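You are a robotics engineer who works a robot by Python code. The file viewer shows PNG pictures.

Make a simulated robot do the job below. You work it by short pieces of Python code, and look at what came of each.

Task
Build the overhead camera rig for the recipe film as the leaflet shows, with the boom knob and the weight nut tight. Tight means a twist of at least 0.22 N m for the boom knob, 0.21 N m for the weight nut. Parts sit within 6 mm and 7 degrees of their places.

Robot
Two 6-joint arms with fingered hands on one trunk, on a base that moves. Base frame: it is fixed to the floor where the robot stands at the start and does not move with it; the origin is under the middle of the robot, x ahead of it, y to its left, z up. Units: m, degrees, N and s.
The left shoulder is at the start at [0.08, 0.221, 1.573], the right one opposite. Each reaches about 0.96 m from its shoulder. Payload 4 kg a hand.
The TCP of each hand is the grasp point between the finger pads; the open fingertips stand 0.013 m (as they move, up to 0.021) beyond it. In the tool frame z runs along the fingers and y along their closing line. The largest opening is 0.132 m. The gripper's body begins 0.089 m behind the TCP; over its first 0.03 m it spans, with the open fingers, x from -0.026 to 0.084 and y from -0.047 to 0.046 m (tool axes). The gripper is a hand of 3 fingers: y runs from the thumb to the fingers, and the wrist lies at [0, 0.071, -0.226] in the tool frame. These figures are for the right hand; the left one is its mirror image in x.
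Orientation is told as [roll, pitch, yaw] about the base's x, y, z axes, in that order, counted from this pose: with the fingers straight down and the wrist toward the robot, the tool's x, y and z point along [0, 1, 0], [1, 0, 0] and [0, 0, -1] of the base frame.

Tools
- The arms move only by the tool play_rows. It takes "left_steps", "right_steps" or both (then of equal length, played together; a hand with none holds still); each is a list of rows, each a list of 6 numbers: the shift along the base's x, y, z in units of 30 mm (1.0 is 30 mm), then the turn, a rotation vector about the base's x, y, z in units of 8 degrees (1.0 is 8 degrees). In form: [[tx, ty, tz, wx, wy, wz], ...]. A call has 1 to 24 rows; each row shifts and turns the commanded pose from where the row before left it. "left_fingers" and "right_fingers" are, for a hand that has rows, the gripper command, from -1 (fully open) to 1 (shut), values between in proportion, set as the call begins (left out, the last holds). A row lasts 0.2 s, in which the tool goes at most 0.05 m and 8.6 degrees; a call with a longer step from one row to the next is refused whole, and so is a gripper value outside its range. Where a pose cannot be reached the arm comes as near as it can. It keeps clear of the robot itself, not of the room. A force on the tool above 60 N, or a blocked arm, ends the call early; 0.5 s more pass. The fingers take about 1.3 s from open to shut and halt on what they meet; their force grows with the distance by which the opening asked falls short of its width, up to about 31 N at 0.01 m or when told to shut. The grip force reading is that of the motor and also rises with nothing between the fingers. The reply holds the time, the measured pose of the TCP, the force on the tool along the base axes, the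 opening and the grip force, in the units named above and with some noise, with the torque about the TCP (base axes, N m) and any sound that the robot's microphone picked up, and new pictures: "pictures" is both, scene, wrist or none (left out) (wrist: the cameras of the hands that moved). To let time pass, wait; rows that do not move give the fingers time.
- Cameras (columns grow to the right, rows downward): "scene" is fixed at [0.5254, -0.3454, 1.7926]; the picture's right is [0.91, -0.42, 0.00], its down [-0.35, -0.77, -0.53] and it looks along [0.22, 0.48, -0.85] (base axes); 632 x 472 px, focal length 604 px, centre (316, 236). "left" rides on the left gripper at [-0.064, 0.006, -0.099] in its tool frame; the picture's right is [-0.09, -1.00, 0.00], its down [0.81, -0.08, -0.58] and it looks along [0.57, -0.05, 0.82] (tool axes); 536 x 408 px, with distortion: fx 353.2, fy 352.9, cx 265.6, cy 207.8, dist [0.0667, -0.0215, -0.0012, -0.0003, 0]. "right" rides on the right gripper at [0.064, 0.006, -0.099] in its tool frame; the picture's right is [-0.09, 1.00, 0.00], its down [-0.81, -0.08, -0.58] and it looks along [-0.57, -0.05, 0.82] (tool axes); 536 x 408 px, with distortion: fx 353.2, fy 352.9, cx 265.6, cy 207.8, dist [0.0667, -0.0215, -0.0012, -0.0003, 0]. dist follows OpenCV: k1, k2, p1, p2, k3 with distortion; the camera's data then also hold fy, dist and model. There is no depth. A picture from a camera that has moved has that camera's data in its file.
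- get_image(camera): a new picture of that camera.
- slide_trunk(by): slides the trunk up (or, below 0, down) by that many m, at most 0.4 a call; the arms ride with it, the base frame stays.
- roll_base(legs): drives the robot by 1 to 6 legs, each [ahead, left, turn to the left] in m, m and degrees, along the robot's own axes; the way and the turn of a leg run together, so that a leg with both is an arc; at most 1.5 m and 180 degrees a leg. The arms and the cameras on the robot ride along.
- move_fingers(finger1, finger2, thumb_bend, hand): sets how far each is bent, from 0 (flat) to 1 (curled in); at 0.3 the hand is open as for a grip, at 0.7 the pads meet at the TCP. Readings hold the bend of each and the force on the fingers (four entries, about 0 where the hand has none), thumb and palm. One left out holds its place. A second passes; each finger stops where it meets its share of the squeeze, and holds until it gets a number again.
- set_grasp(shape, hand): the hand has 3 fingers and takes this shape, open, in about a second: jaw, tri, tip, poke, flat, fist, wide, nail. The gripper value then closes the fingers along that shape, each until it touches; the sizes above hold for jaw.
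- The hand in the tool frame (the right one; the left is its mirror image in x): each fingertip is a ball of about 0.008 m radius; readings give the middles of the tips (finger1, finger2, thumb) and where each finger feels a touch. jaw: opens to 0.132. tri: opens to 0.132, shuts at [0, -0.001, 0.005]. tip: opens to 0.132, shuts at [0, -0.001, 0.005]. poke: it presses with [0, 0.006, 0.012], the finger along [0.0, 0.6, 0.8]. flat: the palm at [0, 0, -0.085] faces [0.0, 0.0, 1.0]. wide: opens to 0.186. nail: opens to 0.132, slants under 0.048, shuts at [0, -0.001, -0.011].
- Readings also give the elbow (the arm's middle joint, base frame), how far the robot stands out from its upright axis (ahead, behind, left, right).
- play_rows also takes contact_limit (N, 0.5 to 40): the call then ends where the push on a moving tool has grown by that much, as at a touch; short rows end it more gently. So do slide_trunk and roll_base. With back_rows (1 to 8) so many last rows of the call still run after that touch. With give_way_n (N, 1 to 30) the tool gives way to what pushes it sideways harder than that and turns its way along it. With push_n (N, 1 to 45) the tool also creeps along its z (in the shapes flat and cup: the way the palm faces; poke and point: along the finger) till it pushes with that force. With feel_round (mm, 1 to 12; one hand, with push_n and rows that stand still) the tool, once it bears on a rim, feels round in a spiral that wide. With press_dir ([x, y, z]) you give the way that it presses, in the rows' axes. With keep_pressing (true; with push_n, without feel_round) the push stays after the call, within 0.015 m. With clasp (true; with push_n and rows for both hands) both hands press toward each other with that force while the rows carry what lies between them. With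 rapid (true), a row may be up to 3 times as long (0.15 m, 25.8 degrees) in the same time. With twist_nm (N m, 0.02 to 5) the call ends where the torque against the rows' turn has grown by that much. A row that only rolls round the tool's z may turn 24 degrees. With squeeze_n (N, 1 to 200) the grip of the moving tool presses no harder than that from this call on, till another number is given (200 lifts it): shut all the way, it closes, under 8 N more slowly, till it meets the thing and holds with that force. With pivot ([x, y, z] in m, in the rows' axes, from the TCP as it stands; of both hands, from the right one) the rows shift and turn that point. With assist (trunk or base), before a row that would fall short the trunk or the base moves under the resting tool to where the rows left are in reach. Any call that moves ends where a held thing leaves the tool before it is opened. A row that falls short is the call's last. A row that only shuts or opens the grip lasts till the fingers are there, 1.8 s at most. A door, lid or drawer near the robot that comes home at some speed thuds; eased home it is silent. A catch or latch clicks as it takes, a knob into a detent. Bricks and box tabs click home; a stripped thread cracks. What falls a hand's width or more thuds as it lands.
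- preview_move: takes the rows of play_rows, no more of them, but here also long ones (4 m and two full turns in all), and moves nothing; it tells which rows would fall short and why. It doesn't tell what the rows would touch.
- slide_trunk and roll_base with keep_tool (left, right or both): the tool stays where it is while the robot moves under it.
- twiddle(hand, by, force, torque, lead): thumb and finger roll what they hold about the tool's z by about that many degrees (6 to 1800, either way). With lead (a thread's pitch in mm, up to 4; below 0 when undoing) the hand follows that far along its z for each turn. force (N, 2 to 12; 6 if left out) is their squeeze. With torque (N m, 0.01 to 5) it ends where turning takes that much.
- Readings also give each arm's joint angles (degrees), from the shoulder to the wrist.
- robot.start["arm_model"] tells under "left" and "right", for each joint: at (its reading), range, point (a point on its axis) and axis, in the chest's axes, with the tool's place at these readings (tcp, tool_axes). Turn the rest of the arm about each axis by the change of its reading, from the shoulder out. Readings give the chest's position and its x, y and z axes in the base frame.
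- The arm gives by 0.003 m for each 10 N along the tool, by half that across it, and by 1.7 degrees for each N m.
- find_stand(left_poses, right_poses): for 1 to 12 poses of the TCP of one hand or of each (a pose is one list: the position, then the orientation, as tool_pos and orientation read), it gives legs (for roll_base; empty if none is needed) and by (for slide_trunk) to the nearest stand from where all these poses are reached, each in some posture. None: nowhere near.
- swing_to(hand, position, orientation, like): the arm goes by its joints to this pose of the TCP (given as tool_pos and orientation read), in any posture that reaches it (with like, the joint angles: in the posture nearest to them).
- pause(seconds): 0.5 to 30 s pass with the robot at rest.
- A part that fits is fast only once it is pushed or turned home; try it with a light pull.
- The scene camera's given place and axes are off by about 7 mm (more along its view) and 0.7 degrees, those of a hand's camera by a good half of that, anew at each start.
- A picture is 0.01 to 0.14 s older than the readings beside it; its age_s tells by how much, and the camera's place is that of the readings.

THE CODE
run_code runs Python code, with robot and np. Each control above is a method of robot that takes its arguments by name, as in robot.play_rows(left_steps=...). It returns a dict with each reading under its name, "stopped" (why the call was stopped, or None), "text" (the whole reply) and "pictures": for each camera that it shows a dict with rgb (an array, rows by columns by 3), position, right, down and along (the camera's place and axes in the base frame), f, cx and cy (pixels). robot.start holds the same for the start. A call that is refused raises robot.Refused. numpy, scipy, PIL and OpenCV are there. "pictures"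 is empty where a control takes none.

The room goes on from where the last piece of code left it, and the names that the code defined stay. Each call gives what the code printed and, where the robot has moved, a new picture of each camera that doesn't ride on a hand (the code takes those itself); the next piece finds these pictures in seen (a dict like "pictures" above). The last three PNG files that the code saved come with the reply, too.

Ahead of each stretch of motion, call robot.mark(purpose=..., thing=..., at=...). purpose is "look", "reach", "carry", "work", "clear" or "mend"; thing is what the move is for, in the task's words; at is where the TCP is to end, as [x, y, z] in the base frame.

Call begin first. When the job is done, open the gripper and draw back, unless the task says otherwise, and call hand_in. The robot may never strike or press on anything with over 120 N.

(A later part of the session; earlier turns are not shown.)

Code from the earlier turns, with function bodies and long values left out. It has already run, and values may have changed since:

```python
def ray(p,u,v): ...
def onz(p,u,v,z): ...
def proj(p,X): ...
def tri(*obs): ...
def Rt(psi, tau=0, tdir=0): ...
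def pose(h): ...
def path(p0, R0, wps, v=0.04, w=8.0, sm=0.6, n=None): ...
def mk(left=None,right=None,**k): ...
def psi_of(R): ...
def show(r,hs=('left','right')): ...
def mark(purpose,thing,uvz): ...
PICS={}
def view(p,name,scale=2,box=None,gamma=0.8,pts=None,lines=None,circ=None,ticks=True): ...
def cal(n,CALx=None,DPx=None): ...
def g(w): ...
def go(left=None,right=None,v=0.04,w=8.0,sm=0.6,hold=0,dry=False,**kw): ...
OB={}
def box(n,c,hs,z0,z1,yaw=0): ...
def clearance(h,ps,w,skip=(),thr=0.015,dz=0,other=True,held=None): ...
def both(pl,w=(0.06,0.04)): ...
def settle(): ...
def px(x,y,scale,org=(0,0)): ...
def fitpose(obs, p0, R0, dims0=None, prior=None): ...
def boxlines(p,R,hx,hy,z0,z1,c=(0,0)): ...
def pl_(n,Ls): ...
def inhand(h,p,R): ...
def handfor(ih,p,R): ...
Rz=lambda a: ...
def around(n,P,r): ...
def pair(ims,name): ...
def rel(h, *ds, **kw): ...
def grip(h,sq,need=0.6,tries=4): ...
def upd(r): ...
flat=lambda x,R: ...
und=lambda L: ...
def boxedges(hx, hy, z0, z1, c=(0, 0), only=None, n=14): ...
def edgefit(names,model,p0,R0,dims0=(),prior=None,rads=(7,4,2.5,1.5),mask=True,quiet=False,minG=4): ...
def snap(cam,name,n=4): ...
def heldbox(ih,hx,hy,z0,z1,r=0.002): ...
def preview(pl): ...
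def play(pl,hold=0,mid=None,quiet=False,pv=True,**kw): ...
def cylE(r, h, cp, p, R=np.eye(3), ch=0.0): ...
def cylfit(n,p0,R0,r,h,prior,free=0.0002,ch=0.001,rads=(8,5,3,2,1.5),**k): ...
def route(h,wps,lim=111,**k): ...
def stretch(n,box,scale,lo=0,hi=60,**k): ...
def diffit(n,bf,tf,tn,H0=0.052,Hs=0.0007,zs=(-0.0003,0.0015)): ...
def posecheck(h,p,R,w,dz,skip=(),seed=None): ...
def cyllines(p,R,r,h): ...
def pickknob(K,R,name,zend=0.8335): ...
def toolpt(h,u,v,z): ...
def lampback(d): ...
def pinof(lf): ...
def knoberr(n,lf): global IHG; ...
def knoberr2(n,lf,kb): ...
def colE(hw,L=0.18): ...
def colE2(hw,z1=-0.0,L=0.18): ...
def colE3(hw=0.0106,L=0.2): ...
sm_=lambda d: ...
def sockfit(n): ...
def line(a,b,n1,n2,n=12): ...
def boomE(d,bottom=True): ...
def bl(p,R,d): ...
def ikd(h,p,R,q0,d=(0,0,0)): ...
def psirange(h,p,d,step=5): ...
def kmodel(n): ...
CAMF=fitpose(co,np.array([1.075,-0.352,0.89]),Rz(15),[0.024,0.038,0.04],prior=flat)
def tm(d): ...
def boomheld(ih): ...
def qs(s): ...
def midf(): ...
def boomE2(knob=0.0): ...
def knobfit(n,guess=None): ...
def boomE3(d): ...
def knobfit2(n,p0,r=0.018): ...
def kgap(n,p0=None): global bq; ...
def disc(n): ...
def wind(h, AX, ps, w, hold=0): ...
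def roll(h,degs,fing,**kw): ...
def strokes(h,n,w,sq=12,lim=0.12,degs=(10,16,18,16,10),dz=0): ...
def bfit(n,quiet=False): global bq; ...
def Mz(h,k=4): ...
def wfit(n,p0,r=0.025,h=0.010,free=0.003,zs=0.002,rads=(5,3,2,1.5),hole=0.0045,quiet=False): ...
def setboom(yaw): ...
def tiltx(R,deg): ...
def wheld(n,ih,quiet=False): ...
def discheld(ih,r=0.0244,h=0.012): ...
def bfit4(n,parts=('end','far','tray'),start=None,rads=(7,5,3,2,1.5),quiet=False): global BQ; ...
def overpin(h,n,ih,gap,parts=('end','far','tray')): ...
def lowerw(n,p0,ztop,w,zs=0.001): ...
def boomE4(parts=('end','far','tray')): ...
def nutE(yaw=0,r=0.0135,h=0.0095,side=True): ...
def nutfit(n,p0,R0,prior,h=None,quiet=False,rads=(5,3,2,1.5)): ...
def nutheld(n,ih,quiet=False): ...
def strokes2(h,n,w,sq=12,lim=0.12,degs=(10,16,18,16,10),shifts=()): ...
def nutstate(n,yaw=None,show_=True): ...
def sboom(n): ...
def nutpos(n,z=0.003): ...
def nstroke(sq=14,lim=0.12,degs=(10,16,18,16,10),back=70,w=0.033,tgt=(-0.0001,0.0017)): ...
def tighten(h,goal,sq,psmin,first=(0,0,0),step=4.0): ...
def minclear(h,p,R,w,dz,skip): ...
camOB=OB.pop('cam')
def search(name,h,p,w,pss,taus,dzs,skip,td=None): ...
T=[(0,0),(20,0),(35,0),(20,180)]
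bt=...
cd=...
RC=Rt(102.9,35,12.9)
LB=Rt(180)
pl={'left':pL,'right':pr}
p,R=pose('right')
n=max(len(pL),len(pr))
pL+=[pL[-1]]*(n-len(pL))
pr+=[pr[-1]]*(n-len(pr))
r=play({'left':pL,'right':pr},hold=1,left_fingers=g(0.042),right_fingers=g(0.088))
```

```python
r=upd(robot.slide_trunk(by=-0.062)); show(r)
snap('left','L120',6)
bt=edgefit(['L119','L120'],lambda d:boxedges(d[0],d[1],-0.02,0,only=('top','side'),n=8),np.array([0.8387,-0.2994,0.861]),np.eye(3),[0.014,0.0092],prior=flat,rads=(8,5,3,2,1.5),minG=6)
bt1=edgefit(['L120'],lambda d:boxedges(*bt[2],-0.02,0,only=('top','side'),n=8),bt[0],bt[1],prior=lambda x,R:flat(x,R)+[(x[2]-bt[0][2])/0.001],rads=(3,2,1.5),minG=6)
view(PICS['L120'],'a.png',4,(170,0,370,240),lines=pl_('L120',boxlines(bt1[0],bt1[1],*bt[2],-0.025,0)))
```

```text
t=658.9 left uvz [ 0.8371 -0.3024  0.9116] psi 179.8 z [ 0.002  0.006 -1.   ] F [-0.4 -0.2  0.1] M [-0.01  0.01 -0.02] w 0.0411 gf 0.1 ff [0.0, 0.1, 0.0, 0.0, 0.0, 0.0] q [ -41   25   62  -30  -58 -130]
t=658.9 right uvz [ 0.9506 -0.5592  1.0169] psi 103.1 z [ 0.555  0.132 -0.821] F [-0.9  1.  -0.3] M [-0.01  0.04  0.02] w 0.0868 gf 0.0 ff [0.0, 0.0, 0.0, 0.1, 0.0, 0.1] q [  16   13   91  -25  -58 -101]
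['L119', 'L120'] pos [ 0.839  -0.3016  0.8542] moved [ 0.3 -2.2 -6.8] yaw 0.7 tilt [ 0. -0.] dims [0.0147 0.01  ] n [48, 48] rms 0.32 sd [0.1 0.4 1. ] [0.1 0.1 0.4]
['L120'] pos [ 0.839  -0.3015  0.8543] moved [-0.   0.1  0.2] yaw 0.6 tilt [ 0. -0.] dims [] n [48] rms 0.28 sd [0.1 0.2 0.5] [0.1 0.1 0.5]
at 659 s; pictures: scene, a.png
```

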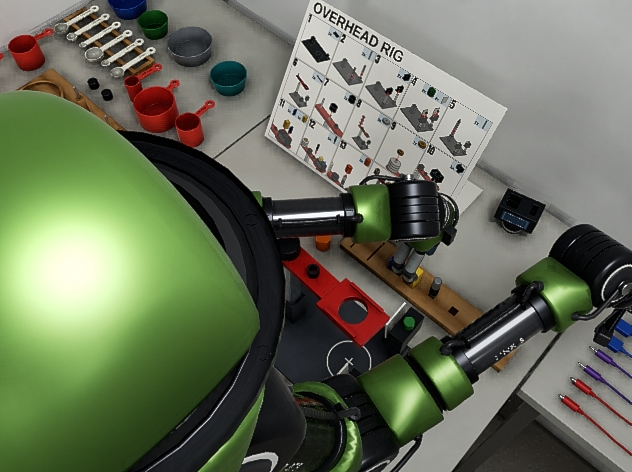

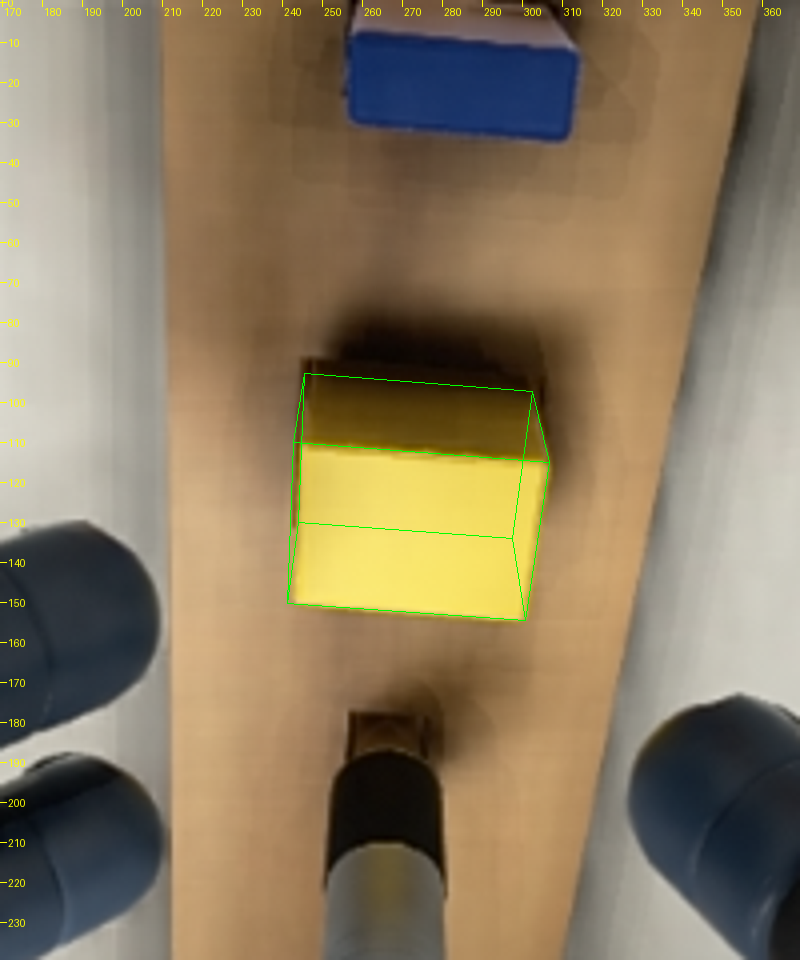

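```python
LB=Rt(180.6)
r=go(left=[((0.8393,-0.3005,0.873),LB)],v=0.014,sm=0.5,hold=1,quiet=True); 
snap('left','L121',6)
bt=edgefit(['L119','L120','L121'],lambda d:boxedges(d[0],d[1],-0.02,0,only=('top','side'),n=8),np.array([0.839,-0.3005,0.858]),bt[1],[0.0143,0.0097],prior=flat,rads=(8,5,3,2,1.5),minG=6)
bt1=edgefit(['L121'],lambda d:boxedges(*bt[2],-0.02,0,only=('top','side'),n=8),bt[0],bt[1],prior=lambda x,R:flat(x,R),rads=(5,3,2,1.5),minG=6)
print(pose('left')[0],inhand('left',*bt1[:2])[0]*1000)
X,e=tri((cal('L121'),*proj(cal('L121'),bt1[0])[0]),(cal('R59'),*px(428,240,5,around('R59',(0.8387,-0.28,0.85),60)[:2]))); print(X,e)
view(PICS['L121'],'a.png',4,(170,40,370,280),lines=pl_('L121',boxlines(bt1[0],bt1[1],*bt[2],-0.025,0)))
```

```text
['L119', 'L120', 'L121'] pos [ 0.8386 -0.2991  0.862 ] moved [-0.4  1.4  4. ] yaw 0.5 tilt [ 0. -0.] dims [0.0141 0.0097] n [48, 47, 47] rms 0.44 sd [0.1 0.2 0.4] [0.1 0.1 0.4]
['L121'] pos [ 0.8384 -0.3009  0.8592] moved [-0.3 -1.8 -2.9] yaw 1.6 tilt [-0.  0.] dims [] n [48] rms 0.32 sd [0.1 0.2 0.4] [0.1 0.1 0.5]
[ 0.837  -0.3007  0.8738] [ 0.1864 -1.3317 14.5788]
[ 0.8382 -0.2996  0.8616] [0.1, 0.1]
at 660 s; pictures: scene, a.png
```

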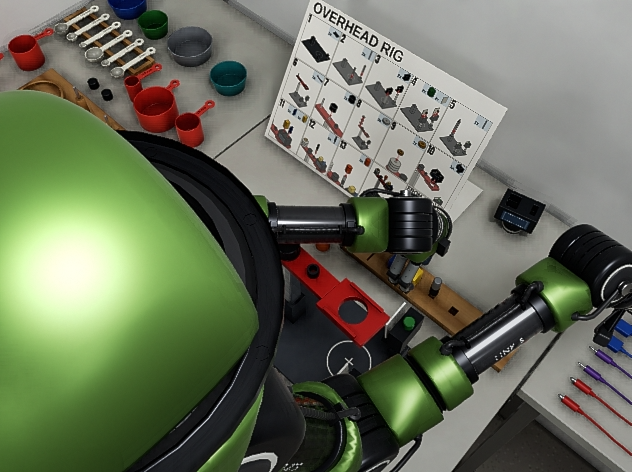

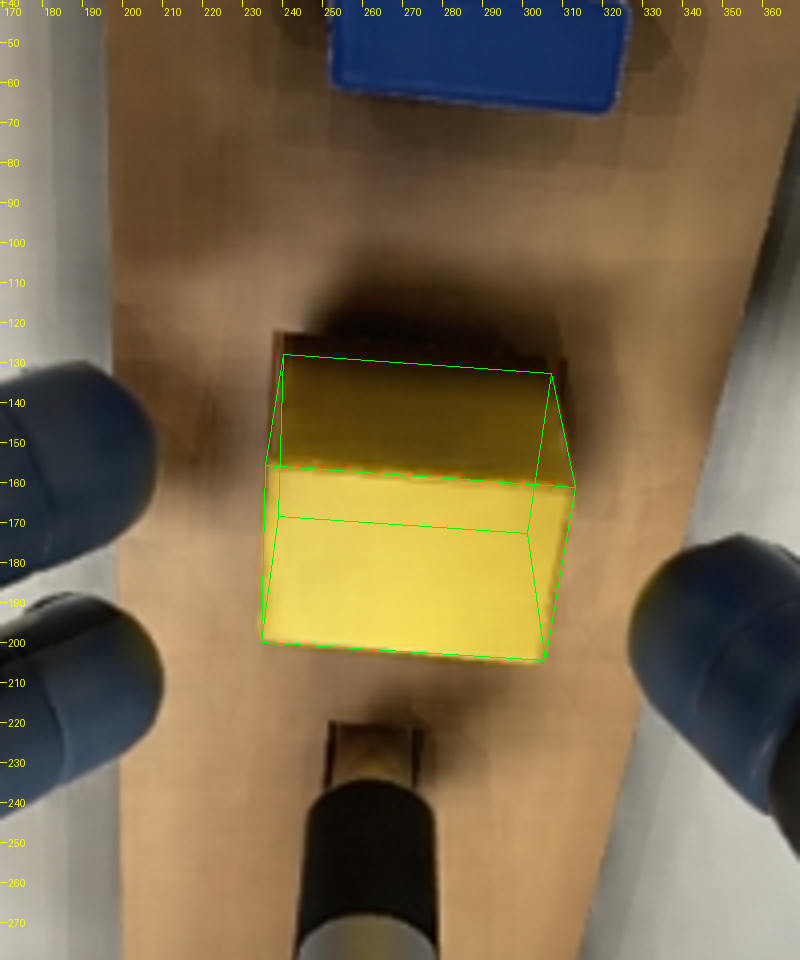

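```python
p,R=pose('left')
r=go(left=[(p+[0.0016,0.0003,-0.0145],LB)],v=0.008,sm=0.4,hold=1,contact_limit=4)
snap('left','L122',4)
BH=(0.0140,0.0096)
def batE(L=0.02,only=('top','side')): return boxedges(*BH,-L,0,only=only,n=8)
b=edgefit(['L122'],lambda d:batE(),bt1[0],bt1[1],prior=lambda x,R:flat(x,R),rads=(6,3,2,1.5),minG=6); il=inhand('left',*b[:2])[0]*1000; print(il)
if abs(il[0])<1.6 and not r.get('stopped'):
    grip('left',10)
snap('left','L123',4)
b=edgefit(['L123'],lambda d:batE(),b[0],b[1],prior=lambda x,R:[x[3]/0.03,x[4]/0.03],rads=(6,3,2,1.5),minG=6); IHBat=inhand('left',*b[:2]); print(IHBat[0]*1000)
view(PICS['L123'],'a.png',4,(170,60,370,280),lines=pl_('L123',boxlines(b[0],b[1],*BH,-0.025,0)))
```

```text
t=661.4 left uvz [ 0.841  -0.2994  0.8572] psi -179.4 z [-0.001 -0.003 -1.   ] F [0.1 0.3 0. ] M [ 0.02 -0.01  0.01] w 0.0411 gf 0.0 ff [0.2, 0.0, 0.0, 0.0, 0.0, 0.1] q [ -40   29   47  -34  -49 -122]
  > left joints allow a turn about the tool's z of: [30.0, -30.0]
['L122'] pos [ 0.8395 -0.3001  0.8578] moved [ 1.1  0.8 -1.4] yaw 0.1 tilt [-0.  0.] dims [] n [48] rms 0.33 sd [0.1 0.2 0.3] [0.1 0.1 0.4]
[ 0.6963  1.4831 -0.6265]
t=663.5 left uvz [ 0.8398 -0.2982  0.8577] psi -179.3 z [-0.002 -0.004 -1.   ] F [-0.9 -0.4 -0.7] M [ 0.02  0.02 -0.01] w 0.0242 gf 9.8 ff [4.9, 4.8, 0.0, 0.0, 8.6, 0.1] q [ -40   28   48  -34  -49 -123]
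  > left joints allow a turn about the tool's z of: [30.0, -40.0]
  > left_touch: [[-0.01, 0.014, 0.0051], [0.0103, 0.0141, 0.0058], [-0.0004, -0.0132, 0.0041]]
[[-0.0118, 0.0202, 0.0052], [0.0122, 0.0199, 0.0044], [0.0002, -0.0201, 0.0044]]
['L123'] pos [ 0.8394 -0.2982  0.86  ] moved [-0.1  1.9  2.2] yaw -1.1 tilt [-0.1  0.4] dims [] n [23] rms 0.23 sd [0.1 0.6 0.8] [0.9 1.2 1.1]
[-0.0104  0.4823 -2.3069]
at 664 s; pictures: scene, a.png
```

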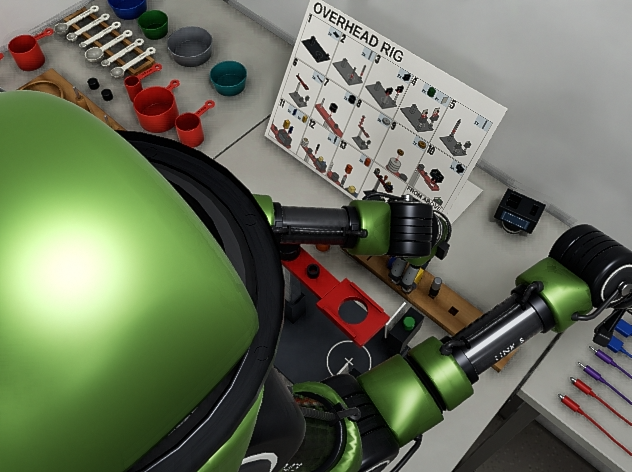

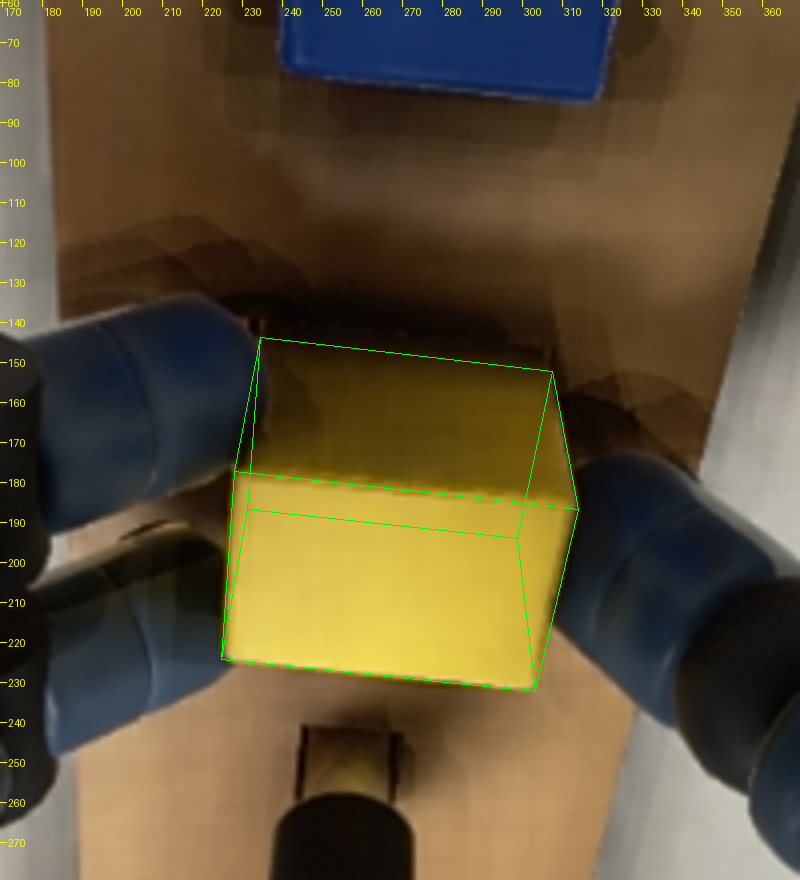

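```python
mark('carry','battery',(0.75,0.02,1.0))
r=rel('left',(0,0,0.004),(0,0,0.006),(0,0,0.008),(0,0,0.012),contact_limit=6)
assert not r.get('stopped')
OB.pop('bat')
snap('left','L124',4)
p,R=pose('left')
pL=path(p,R,[((0.835,-0.285,0.96),LB,0.03),((0.81,-0.12,1.03),Rt(-170)),((0.75,0.02,1.0),Rt(-165))],v=0.042)
CP=np.array([1.067,-0.363,0.8795])
pr=path(*pose('right'),[((0.97,-0.55,1.02),RC,0.006),((1.04,-0.40,1.0),RC,0.035),(CP+[0,-0.002,0.11],RC,0.025)],v=0.04)
n=max(len(pL),len(pr)); pL+=[pL[-1]]*(n-len(pL)); pr+=[pr[-1]]*(n-len(pr))
clearance('left',pL,0.025,thr=0.04,other=False,held=heldbox(IHBat,0.014,0.01,-0.04,0)); clearance('right',pr,0.088,thr=0.04,other=False)
pl={'left':pL,'right':pr}; both(pl,(0.025,0.088))
mark('reach','camera',CP)
r=play(pl,hold=1)
snap('right','R125',6); snap('left','L125',4)
clearance('left',[(pose('left')[0]-[0,0,0.065],pose('left')[1])],0.025,dz=-0.065,thr=0.04); clearance('right',[(pose('right')[0]-[0,0,0.065],pose('right')[1])],0.088,dz=-0.065,thr=0.04)
pair([view(PICS['L125'],None,1.4,gamma=0.7),view(PICS['R125'],None,1.4,gamma=0.7)],'b.png')
```

```text
t=665.2 left uvz [ 0.8397 -0.2992  0.8875] psi -179.3 z [-0.    -0.001 -1.   ] F [-0.3 -1.  -0.5] M [-0.02 -0.01  0.  ] w 0.0242 gf 10.1 ff [4.8, 4.4, 0.0, 0.0, 9.2, 0.0] q [ -40   26   56  -31  -54 -127]
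  > left joints allow a turn about the tool's z of: [30.0, -50.0]
  > left_touch: [[-0.009, 0.0139, 0.0046], [0.0102, 0.0143, 0.0047], [0.0001, -0.0138, 0.0039]]
left 12 rows; short: [] qmin [ -40   -7   59  -30  -79 -158] qmax [  -8   26  117  -15  -56 -129] | near: {'table': (37, 0, 'held'), 'rack': (23, 0, 'held'), 'mic': (24, 0, 'finger'), 'card': (25, 0, 'held'), 'stud': (37, 0, 'forearm'), 'bpin': (37, 0, 'forearm')}
right 12 rows; short: [] qmin [  -7   13   58  -44  -61 -100] qmax [ 15  31  90 -25 -58 -70] | near: {'leaflet': (20, 11, 'finger')}
arm-arm mm 97 at 1
t=668.9 left uvz [0.7499 0.0207 0.9997] psi -165.2 z [-0.003 -0.001 -1.   ] F [ 0.6 -0.1 -1. ] M [-0.04 -0.    0.  ] w 0.0242 gf 10.0 ff [4.7, 4.2, 0.0, 0.0, 8.9, 0.0] q [  -8   -7  118  -14  -74 -158]
t=668.9 right uvz [ 1.0664 -0.3639  0.9897] psi 103.0 z [ 0.562  0.128 -0.817] F [ 0.2 -1.2 -0.5] M [ 0.04 -0.01 -0.02] w 0.0868 gf 0.0 ff [0.0, 0.0, 0.1, 0.0, 0.0, 0.0] q [ -7  30  60 -44 -60 -70]
  > left joints allow a turn about the tool's z of: [10.0, -70.0]
  > right joints allow a turn about the tool's z of: [270.0, -60.0]
  > left_touch: [[-0.0093, 0.0142, 0.0049], [0.0086, 0.0142, 0.0061], [-0.0001, -0.0142, 0.0041]]
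left 1 rows; short: [] qmin [  -7   -7  117  -14  -74 -159] qmax [  -7   -7  117  -14  -74 -159] | near: {}
right 1 rows; short: [] qmin [ -7  31  58 -44 -60 -70] qmax [ -7  31  58 -44 -60 -70] | near: {'leaflet': (31, 0, 'finger'), 'cam': (18, 0, 'finger')}
at 669 s; pictures: scene, b.png
```

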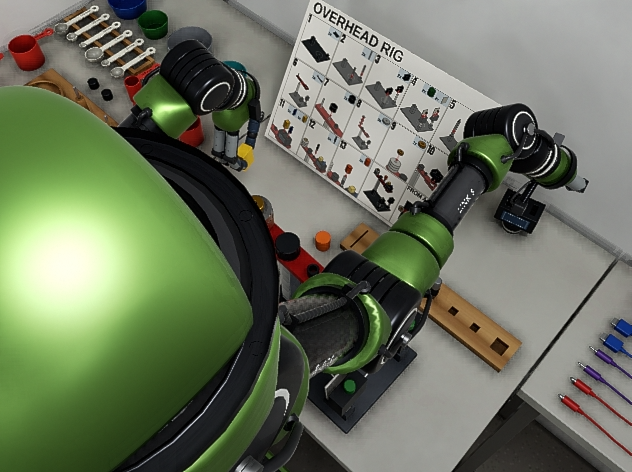

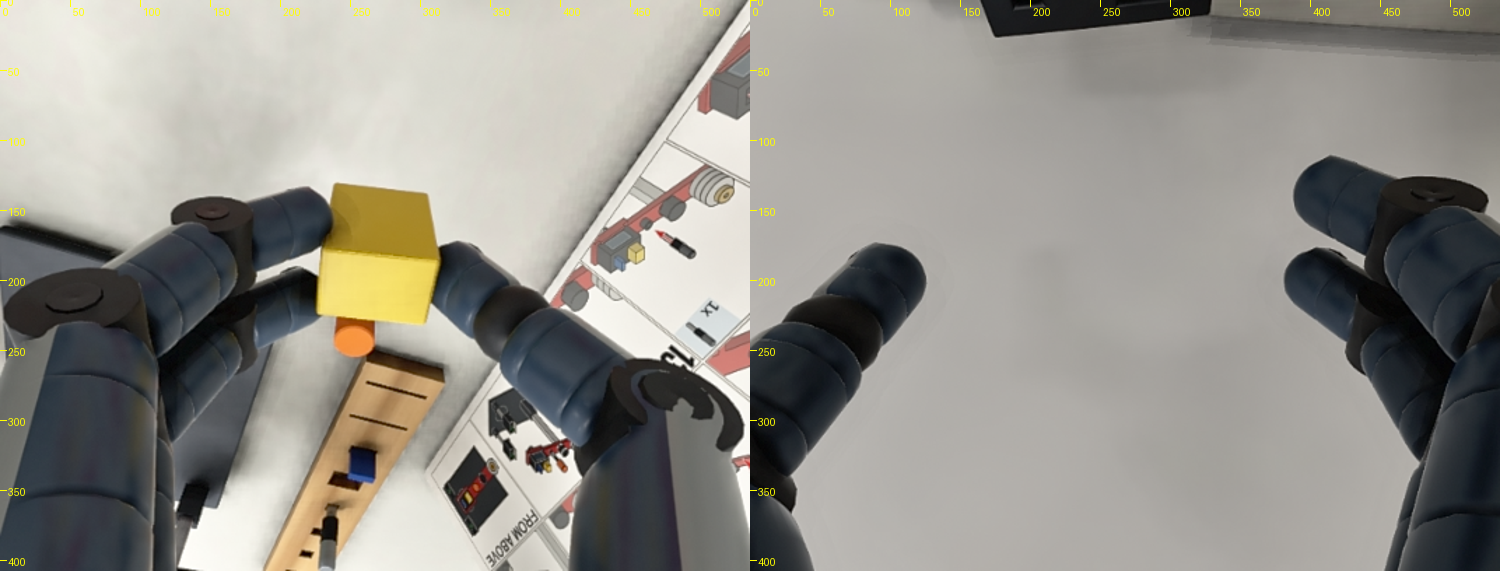

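```python
r=upd(robot.slide_trunk(by=-0.065)); show(r,['right'])
snap('right','R126',8)
CH=(0.0224,0.0363,0.039)
cf=edgefit(['R126','R95'],lambda d:boxedges(d[0],d[1],-d[2],0,n=12),CAMF[0],CAMF[1],CH,prior=flat,rads=(8,5,3,2,1.5),minG=4)
cf1=edgefit(['R126'],lambda d:boxedges(cf[2][0],cf[2][1],-cf[2][2],0,n=12),cf[0],cf[1],prior=flat,rads=(3,2,1.5),minG=4)
print(inhand('right',*cf1[:2])[0]*1000)
stretch('R126',(100,0,420,260),3.4,0,130,lines=pl_('R126',boxlines(cf1[0],cf1[1],cf[2][0],cf[2][1],-cf[2][2],0))).save('a.png')
```

```text
t=670.1 right uvz [ 1.0664 -0.3655  0.9261] psi 103.1 z [ 0.562  0.129 -0.817] F [-1.  -0.3  0.2] M [-0.   -0.03 -0.01] w 0.0868 gf 0.0 ff [0.0, 0.0, 0.1, 0.0, 0.0, 0.0] q [ -7  30  60 -44 -60 -70]
['R126', 'R95'] pos [ 1.069  -0.3624  0.8907] moved [ 2.1  0.5 -0.7] yaw 13.1 tilt [-0.  0.] dims [0.0227 0.0369 0.0389] n [59, 108] rms 0.31 sd [0.2 0.1 0.1] [0.1 0.1 0.2]
['R126'] pos [ 1.069  -0.3624  0.8909] moved [-0.   0.   0.2] yaw 12.9 tilt [-0.  0.] dims [] n [60] rms 0.19 sd [0.1 0.  0.1] [0.1 0.1 0.2]
[17.6767  2.5256 30.6663]
at 670 s; pictures: scene, a.png
```

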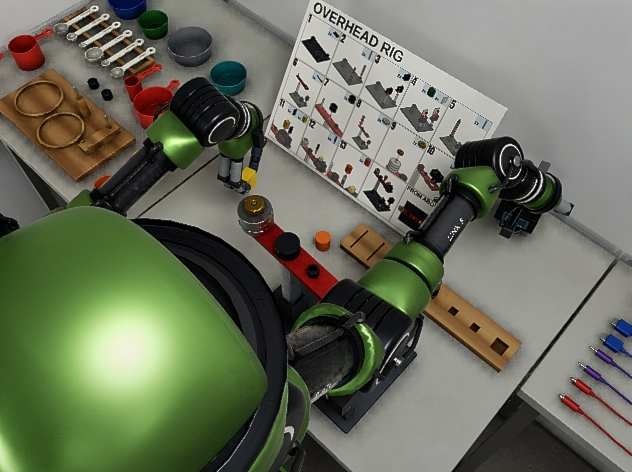

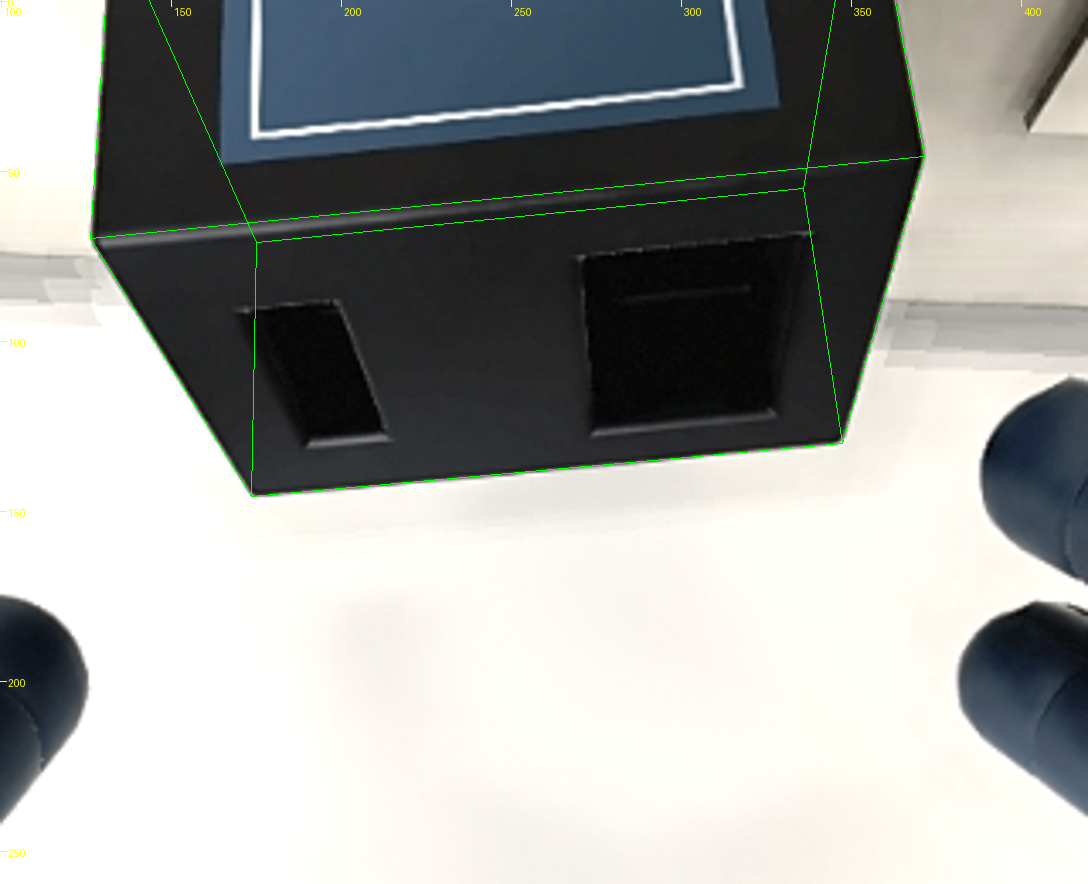

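```python
c=cal('R126'); o=(100,0); CH=tuple(cf[2])
for nm,qs in(('card',[(238,310),(337,300),(392,441),(304,448)]),('bat',[(580,256),(812,231),(779,417),(591,437)])):
    X=np.array([cf1[1].T@(onz(c,*px(*q,3.4,o),cf1[0][2])-cf1[0]) for q in qs])*1000; print(nm,X[:,:2].round(1).tolist(),X.mean(0).round(1))
ln=cylfit('R95',np.r_[cf[0][:2],0.852],np.eye(3),0.019,0.030,lambda x,R:flat(x,R)+[(x[2]-0.852)/0.0003,(x[0]-cf[0][0])/0.001,(x[1]-cf[0][1])/0.001],free=0.003,rads=(4,3,2,1.5))
stretch('R95',(295,255,440,390),6,0,160,lines=pl_('R95',cyllines(ln[0],ln[1],*ln[2]))).save('a.png')
gc=cf1[0]+cf1[1]@[-0.003,0,-0.012]
pl=mk(right=[(gc+[0,0,0.02],RC),(gc,RC)],v=0.012,sm=0.5); clearance('right',pl['right'],0.088,thr=0.03)
r=play(pl,hold=1,contact_limit=5)
snap('right','R127',6)
cf1=edgefit(['R127'],lambda d:boxedges(CH[0],CH[1],-CH[2],0,n=12),cf1[0],cf1[1],prior=flat,rads=(6,3,2,1.5),minG=4); print(cf1[1].T@(pose('right')[0]-cf1[0])*1000)
stretch('R127',(0,0,536,408),2,0,200,lines=pl_('R127',boxlines(cf1[0],cf1[1],CH[0],CH[1],-CH[2],0))).save('b.png')
```

```text
card [[-11.8, -27.3], [-12.0, -17.5], [13.1, -17.2], [13.0, -27.6]] [  0.6 -22.4  -0. ]
bat [[-15.0, 6.5], [-15.1, 28.3], [15.5, 28.4], [16.0, 6.2]] [ 0.4 17.3  0. ]
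['R95'] pos [ 1.0682 -0.3616  0.852 ] moved [-0.9  0.8 -0. ] yaw -0.0 tilt [-0. -0.] dims [0.0171 0.0327] n [46] rms 0.38 sd [0.4 0.3 0.3] [0.1 0.1 0.1]
right 6 rows; short: [] qmin [ -7  31  46 -48 -59 -69] qmax [ -7  34  57 -44 -53 -61] | near: {'cam': (7, 2, 'finger')}
t=672.5 right uvz [ 1.0666 -0.3619  0.8776] psi 103.0 z [ 0.563  0.129 -0.816] F [ 0.6 -0.2 -0.8] M [0.02 0.   0.01] w 0.0868 gf 0.0 ff [0.0, 0.1, 0.0, 0.0, 0.0, 0.0] q [ -7  32  48 -48 -53 -62]
  > right joints allow a turn about the tool's z of: [80.0, -60.0]
['R127'] pos [ 1.0687 -0.3622  0.8908] moved [-0.3  0.2 -0.1] yaw 13.4 tilt [-0.   0.1] dims [] n [74] rms 0.35 sd [0.1 0.1 0.1] [0.1 0.1 0.3]
[ -1.9997   0.7726 -13.1946]
at 672 s; pictures: scene, a.png, b.png
```

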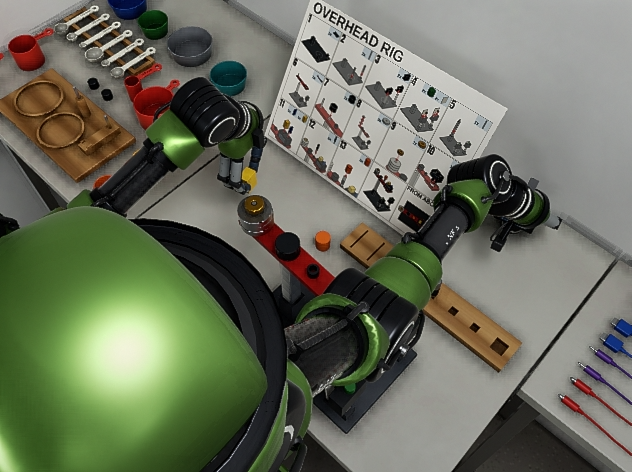

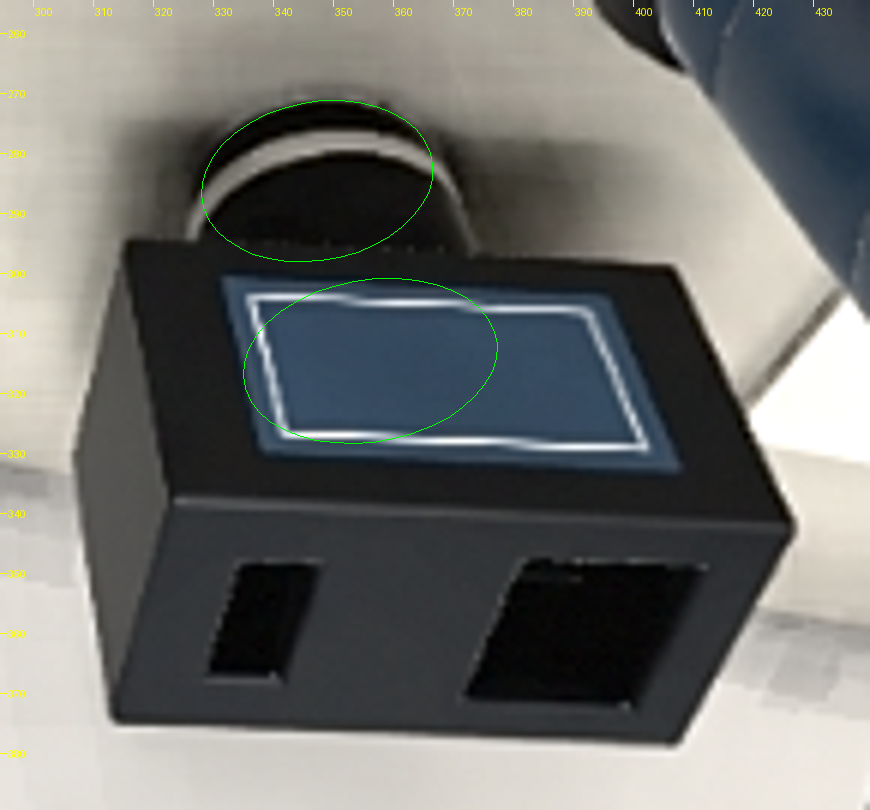

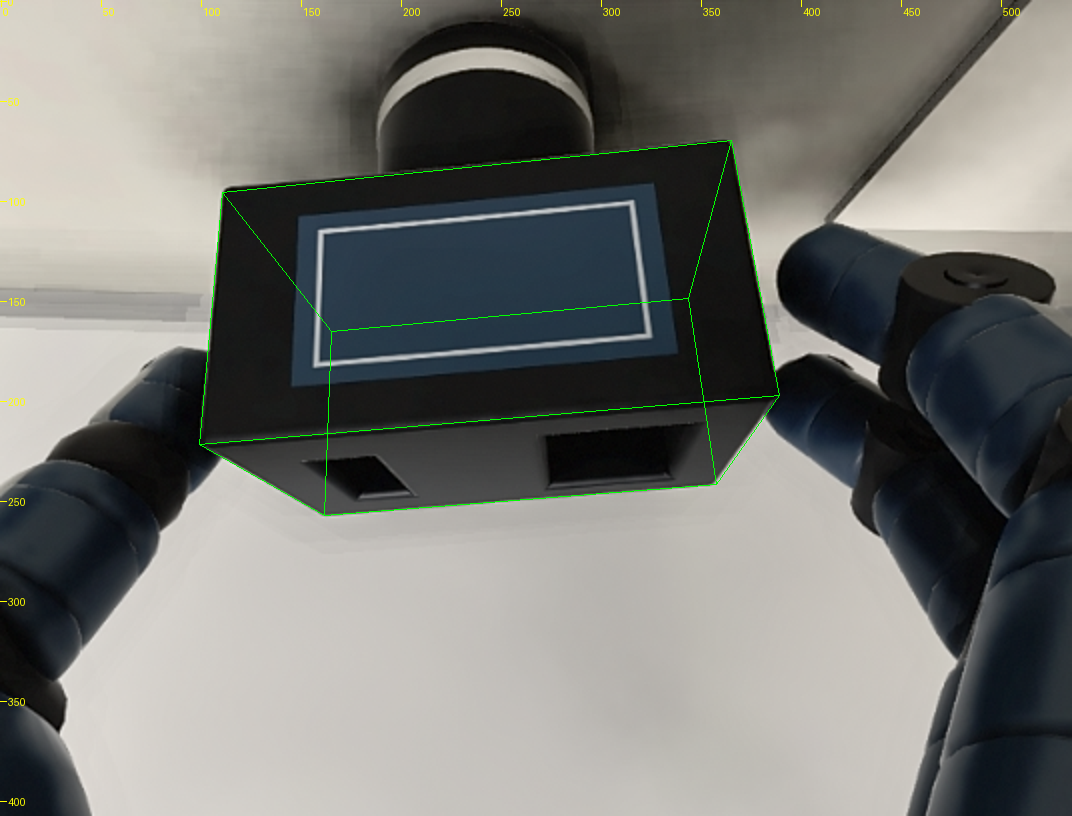

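```python
grip('right',20)
mark('carry','camera',(0.641,-0.32,1.07))
r=rel('right',(0,0,0.003),(0,0,0.006),(0,0,0.008))
snap('right','R128',8)
def camE(lens=None,cp=None):
    return boxedges(CH[0],CH[1],-CH[2],0,n=12)
cf2=edgefit(['R128'],lambda d:camE(),cf1[0]+[0,0,0.017],cf1[1],prior=lambda x,R:[x[3]/0.05,x[4]/0.05],rads=(8,5,3,2,1.5),minG=4)
IHCam=inhand('right',*cf2[:2]); print(IHCam[0]*1000)
lp=cf2[0]+cf2[1]@[0,0,-CH[2]]; cp=cal('R128')['position']
E0=[e for e in cylE(0.019,0.031,cp,lp,cf2[1])]
def lm(d): 
    out=[]
    for e in E0:
        k=e[0][:,2]<-0.012
        if k.any(): out.append((e[0][k]*[d[0]/0.019,d[0]/0.019,d[1]/0.031],)+tuple(x[k] for x in e[1:]))
    return out
ln=edgefit(['R128'],lm,lp,cf2[1],[0.019,0.031],prior=lambda x,R:[x[3]/0.001,x[4]/0.001,x[5]/0.001,(x[2]-lp[2])/0.0001,(cf2[1].T@(x[:3]-lp))[0]/0.0003],rads=(6,4,3,2,1.5),minG=4)
print('lens offset',(cf2[1].T@(ln[0]-lp)*1000).round(1))
stretch('R128',(60,0,440,280),2.8,0,200,lines=pl_('R128',boxlines(cf2[0],cf2[1],CH[0],CH[1],-CH[2],0)+cyllines(ln[0],ln[1],*ln[2]))).save('b.png')
```

```text
t=673.9 right uvz [ 1.0665 -0.3624  0.8771] psi 103.0 z [ 0.563  0.129 -0.816] F [ 0.4 -0.5  0.5] M [-0.02 -0.01  0.04] w 0.0676 gf 20.1 ff [9.5, 9.5, 0.0, 0.2, 19.8, 0.0] q [ -7  32  48 -48 -53 -62]
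  > right joints allow a turn about the tool's z of: [80.0, -60.0]
  > right_touch: [[0.0116, 0.0368, 0.0049], [-0.011, 0.0369, 0.0053], [0.0008, -0.0371, 0.0035]]
[[0.0121, 0.0414, 0.0062], [-0.0121, 0.042, 0.0046], [-0.0004, -0.0437, 0.0023]]
t=675.0 right uvz [ 1.0661 -0.3623  0.8947] psi 103.1 z [ 0.562  0.129 -0.817] F [-0.5 -0.8 -2.5] M [0.02 0.   0.01] w 0.0675 gf 19.3 ff [10.0, 10.0, 0.0, 0.0, 20.0, 0.0] q [ -7  31  53 -46 -56 -65]
  > right joints allow a turn about the tool's z of: [270.0, -60.0]
  > right_touch: [[0.0122, 0.0365, 0.0053], [-0.0118, 0.0372, 0.0056], [0.0002, -0.0373, 0.0036]]
['R128'] pos [ 1.0662 -0.3609  0.9092] moved [-2.5  1.3  1.4] yaw 12.8 tilt [0.6 0.7] dims [] n [52] rms 0.23 sd [0.2 0.1 0.1] [0.2 0.1 0.3]
[ -8.6475   1.2932 -11.6317]
['R128'] pos [ 1.0659 -0.362   0.8703] moved [ 0.1 -0.6  0. ] yaw 12.8 tilt [0.6 0.7] dims [0.0185 0.0298] n [26] rms 0.24 sd [0.3 0.1 0.1] [0.1 0.1 0.1]
lens offset [ 0.  -0.6 -0. ]
at 675 s; pictures: scene, b.png
```

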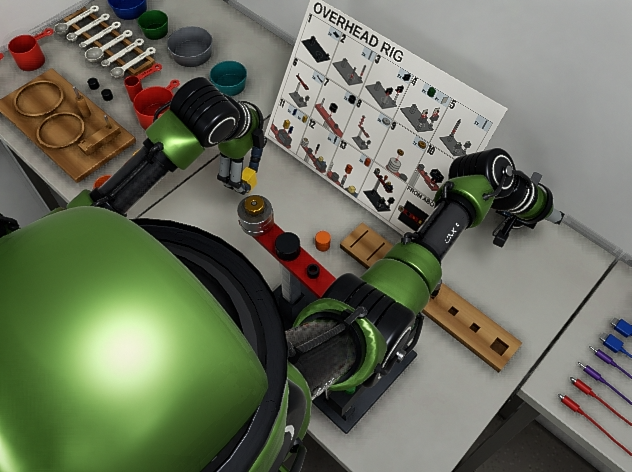

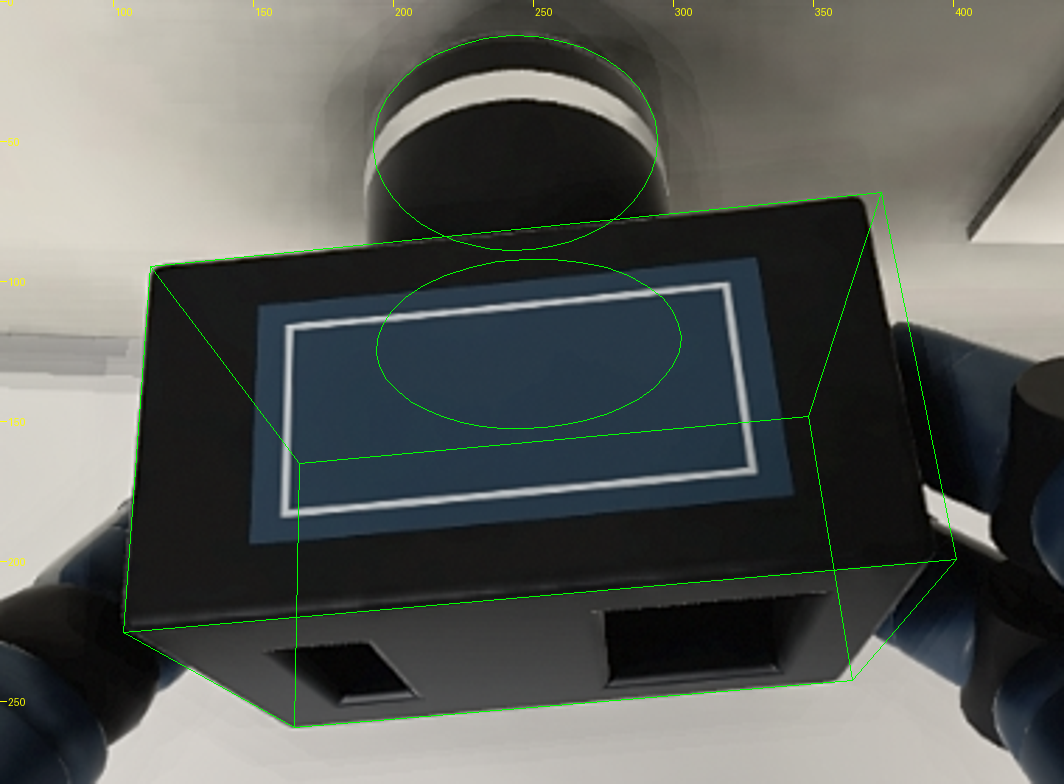

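```python
cf2=edgefit(['R128'],lambda d:camE(),cf2[0]-cf2[1]@[0,0.0008,0],cf2[1],prior=lambda x,R:[x[3]/0.05,x[4]/0.05],rads=(5,3,2,1.5),minG=4,mask=False)
IHCam=inhand('right',*cf2[:2]); print(IHCam[0]*1000)
stretch('R128',(60,0,440,280),2.4,0,200,lines=pl_('R128',boxlines(cf2[0],cf2[1],CH[0],CH[1],-CH[2],0)+cyllines(cf2[0]+cf2[1]@[0,0,-CH[2]],cf2[1],0.0187,0.03))).save('b.png')
OB.pop('cam')
def camheld(ih): 
    a=np.linspace(0,2*np.pi,10,endpoint=False); P=np.c_[0.0187*np.cos(a),0.0187*np.sin(a),np.full(10,-0.069)]
    return np.r_[heldbox(ih,CH[0],CH[1],-CH[2],0),np.c_[P@ih[1].T+ih[0],np.full(10,0.001)]]
p,R=pose('right')
for dz in(0.04,0.08,0.127): clearance('right',[(p+[0,0,dz],R)],0.068,dz=dz,thr=0.03,held=camheld(IHCam))
snap('scene','S128',6); sb=sboom('S128')
sb2=edgefit(['S128'],lambda d:boomE4(('mid','corner')),np.array([0.6485,-0.190,1.043]),Rz(-92.4),prior=lambda x,R:[R[0,2]/0.003,R[1,2]/0.003,(x[2]-1.043)/0.0003],rads=(4,3,2,1.5),minG=8,mask=False)
```

```text
['R128'] pos [ 1.0682 -0.3617  0.9084] moved [ 1.8 -0.  -0.8] yaw 11.6 tilt [0.3 0.4] dims [] n [80] rms 0.39 sd [0.1 0.1 0. ] [0.1 0.1 0.3]
[-9.653   0.0552 -9.9521]
right 1 rows; short: [] qmin [ -7  33  51 -47 -55 -64] qmax [ -7  33  51 -47 -55 -64] | near: {}
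right 1 rows; short: [] qmin [ -7  33  51 -47 -55 -64] qmax [ -7  33  51 -47 -55 -64] | near: {'leaflet': (22, 0, 'finger')}
right 1 rows; short: [] qmin [ -7  33  51 -47 -55 -64] qmax [ -7  33  51 -47 -55 -64] | near: {'leaflet': (20, 0, 'finger')}
['S128'] pos [ 0.6466 -0.1863  1.043 ] moved [-1.9  3.7 -0. ] yaw -90.7 tilt [0. 0.] dims [] n [87] rms 0.46 sd [0.3 0.3 0.3] [0.2 0.2 0.3]
['S128'] pos [ 0.6453 -0.194   1.043 ] moved [-3.2 -4.   0. ] yaw -92.9 tilt [-0.  0.] dims [] n [34] rms 0.39 sd [0.3 0.8 0.3] [0.2 0.2 0.4]
at 675 s; pictures: b.png
```

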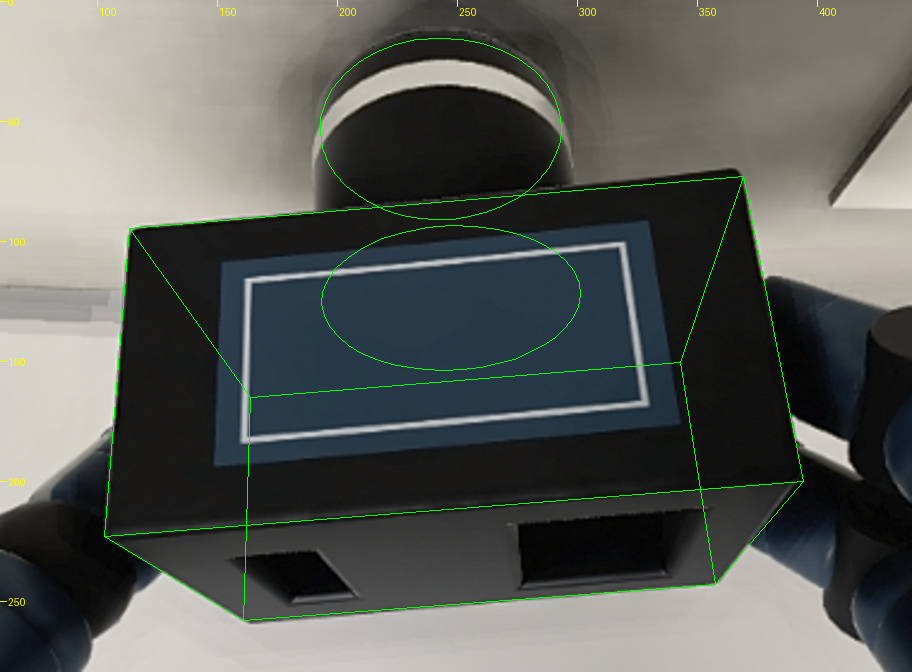

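```python
c=cal('R127'); Rc_=Rz(13.0); pc_=cf1[0]
def onface(c,q,p,R,x):
    o,d=ray(c,*q); o2,d2=R.T@(o-p),R.T@d; return o2+d2*(x-o2[0])/d2[0]
SCR=[onface(c,px(*q,2),pc_,Rc_,-CH[0]) for q in[(321,231),(633,202),(650,335),(316,365)]]; print(np.round(np.array(SCR)*1000,1))
q128=[px(*q,2.4,(60,0)) for q in[(247,279),(624,243),(647,404),(243,441)]]
obs=[('R128',SCR[i],q128[i],0.3) for i in range(4)]+[('R128',(CH[0],-CH[1],0),px(244,623,2.4,(60,0)),0.7),('R128',(CH[0],CH[1],0),px(717,584,2.4,(60,0)),0.7)]
cf3=fitpose(obs,cf2[0],Rz(13)); IHCam=inhand('right',*cf3[:2]); print(IHCam[0]*1000)
r=upd(robot.slide_trunk(by=0.127)); show(r)
snap('scene','S129',6)
```

```text
[[-22.7 -22.3 -30.6]
 [-22.7  22.  -30.6]
 [-22.7  22.  -10. ]
 [-22.7 -22.3  -9.8]]
pos [ 1.0677 -0.3618  0.9085] rotvec deg [-0.7  0.  12. ] dims [] sd mm [0.2 0.1 0.1] deg [0.1 0.2 0.2] res 1.2
[ -9.2668   0.1229 -10.3233]
t=676.9 left uvz [0.751  0.0213 1.0612] psi -165.2 z [-0.004 -0.001 -1.   ] F [ 0.4 -0.4 -0.2] M [-0.03 -0.02 -0.01] w 0.025 gf 10.4 ff [4.5, 5.1, 0.0, 0.0, 9.6, 0.1] q [  -8   -7  118  -14  -73 -158]
t=676.9 right uvz [ 1.0657 -0.3642  1.0204] psi 103.0 z [ 0.561  0.129 -0.818] F [-0.  -0.5 -2.2] M [ 0.01 -0.    0.01] w 0.0675 gf 20.1 ff [9.9, 10.0, 0.0, 0.0, 20.2, 0.1] q [ -7  31  53 -46 -56 -65]
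  > left_touch: [[-0.0101, 0.0141, 0.0052], [0.0087, 0.0144, 0.0052], [-0.0002, -0.0142, 0.0035]]
  > right_touch: [[0.0117, 0.0369, 0.0045], [-0.0115, 0.0368, 0.0049], [-0.0008, -0.0366, 0.0039]]
at 677 s; pictures: scene
```

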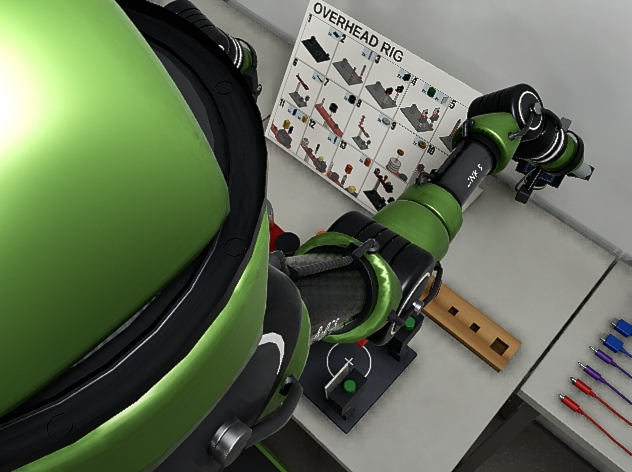

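```python
HOLE=np.array([0.6432,-0.3195,1.043]); RCam=Rz(-2.2)
e0=handfor(IHCam,HOLE+[0,0,0.069+0.013],RCam); print(e0[0],psi_of(e0[1]))
pr=route('right',[((0.93,-0.375,1.09),RC),((0.73,-0.34,1.13),e0[1]),(e0[0]+[0.015,-0.003,0.006],e0[1],0.025),(e0[0],e0[1],0.012)],v=0.04,lim=113)
clearance('right',pr,0.068,thr=0.03,held=camheld(IHCam))
r=play({'right':pr},hold=1); settle()
snap('right','R130',8); snap('scene','S130',6)
view(PICS['R130'],'a.png',2,gamma=0.6)
```

```text
[ 0.6416 -0.3195  1.1112] 88.81625276345567
right 15 rows; short: [] qmin [ -44  -25   57  -54 -110  -80] qmax [ -7  29 133 -40 -57 -50] | near: {'leaflet': (24, 0, 'finger'), 'boom': (26, 14, 'held'), 'tray': (6, 14, 'held')}
t=680.3 right uvz [ 0.6417 -0.3173  1.1138] psi 88.5 z [ 0.578 -0.009 -0.816] F [ 0.7  0.3 -2.9] M [ 0.01 -0.02  0.03] w 0.0675 gf 20.2 ff [9.8, 9.7, 0.0, 0.1, 19.5, 0.0] q [ -45  -24  134  -54 -111  -50]
  > right joints allow a turn about the tool's z of: [10.0, -110.0]
  > right_touch: [[0.0119, 0.0362, 0.0045], [-0.0113, 0.0371, 0.0048], [0.0, -0.0375, 0.0035]]
at 681 s; pictures: scene, a.png
```

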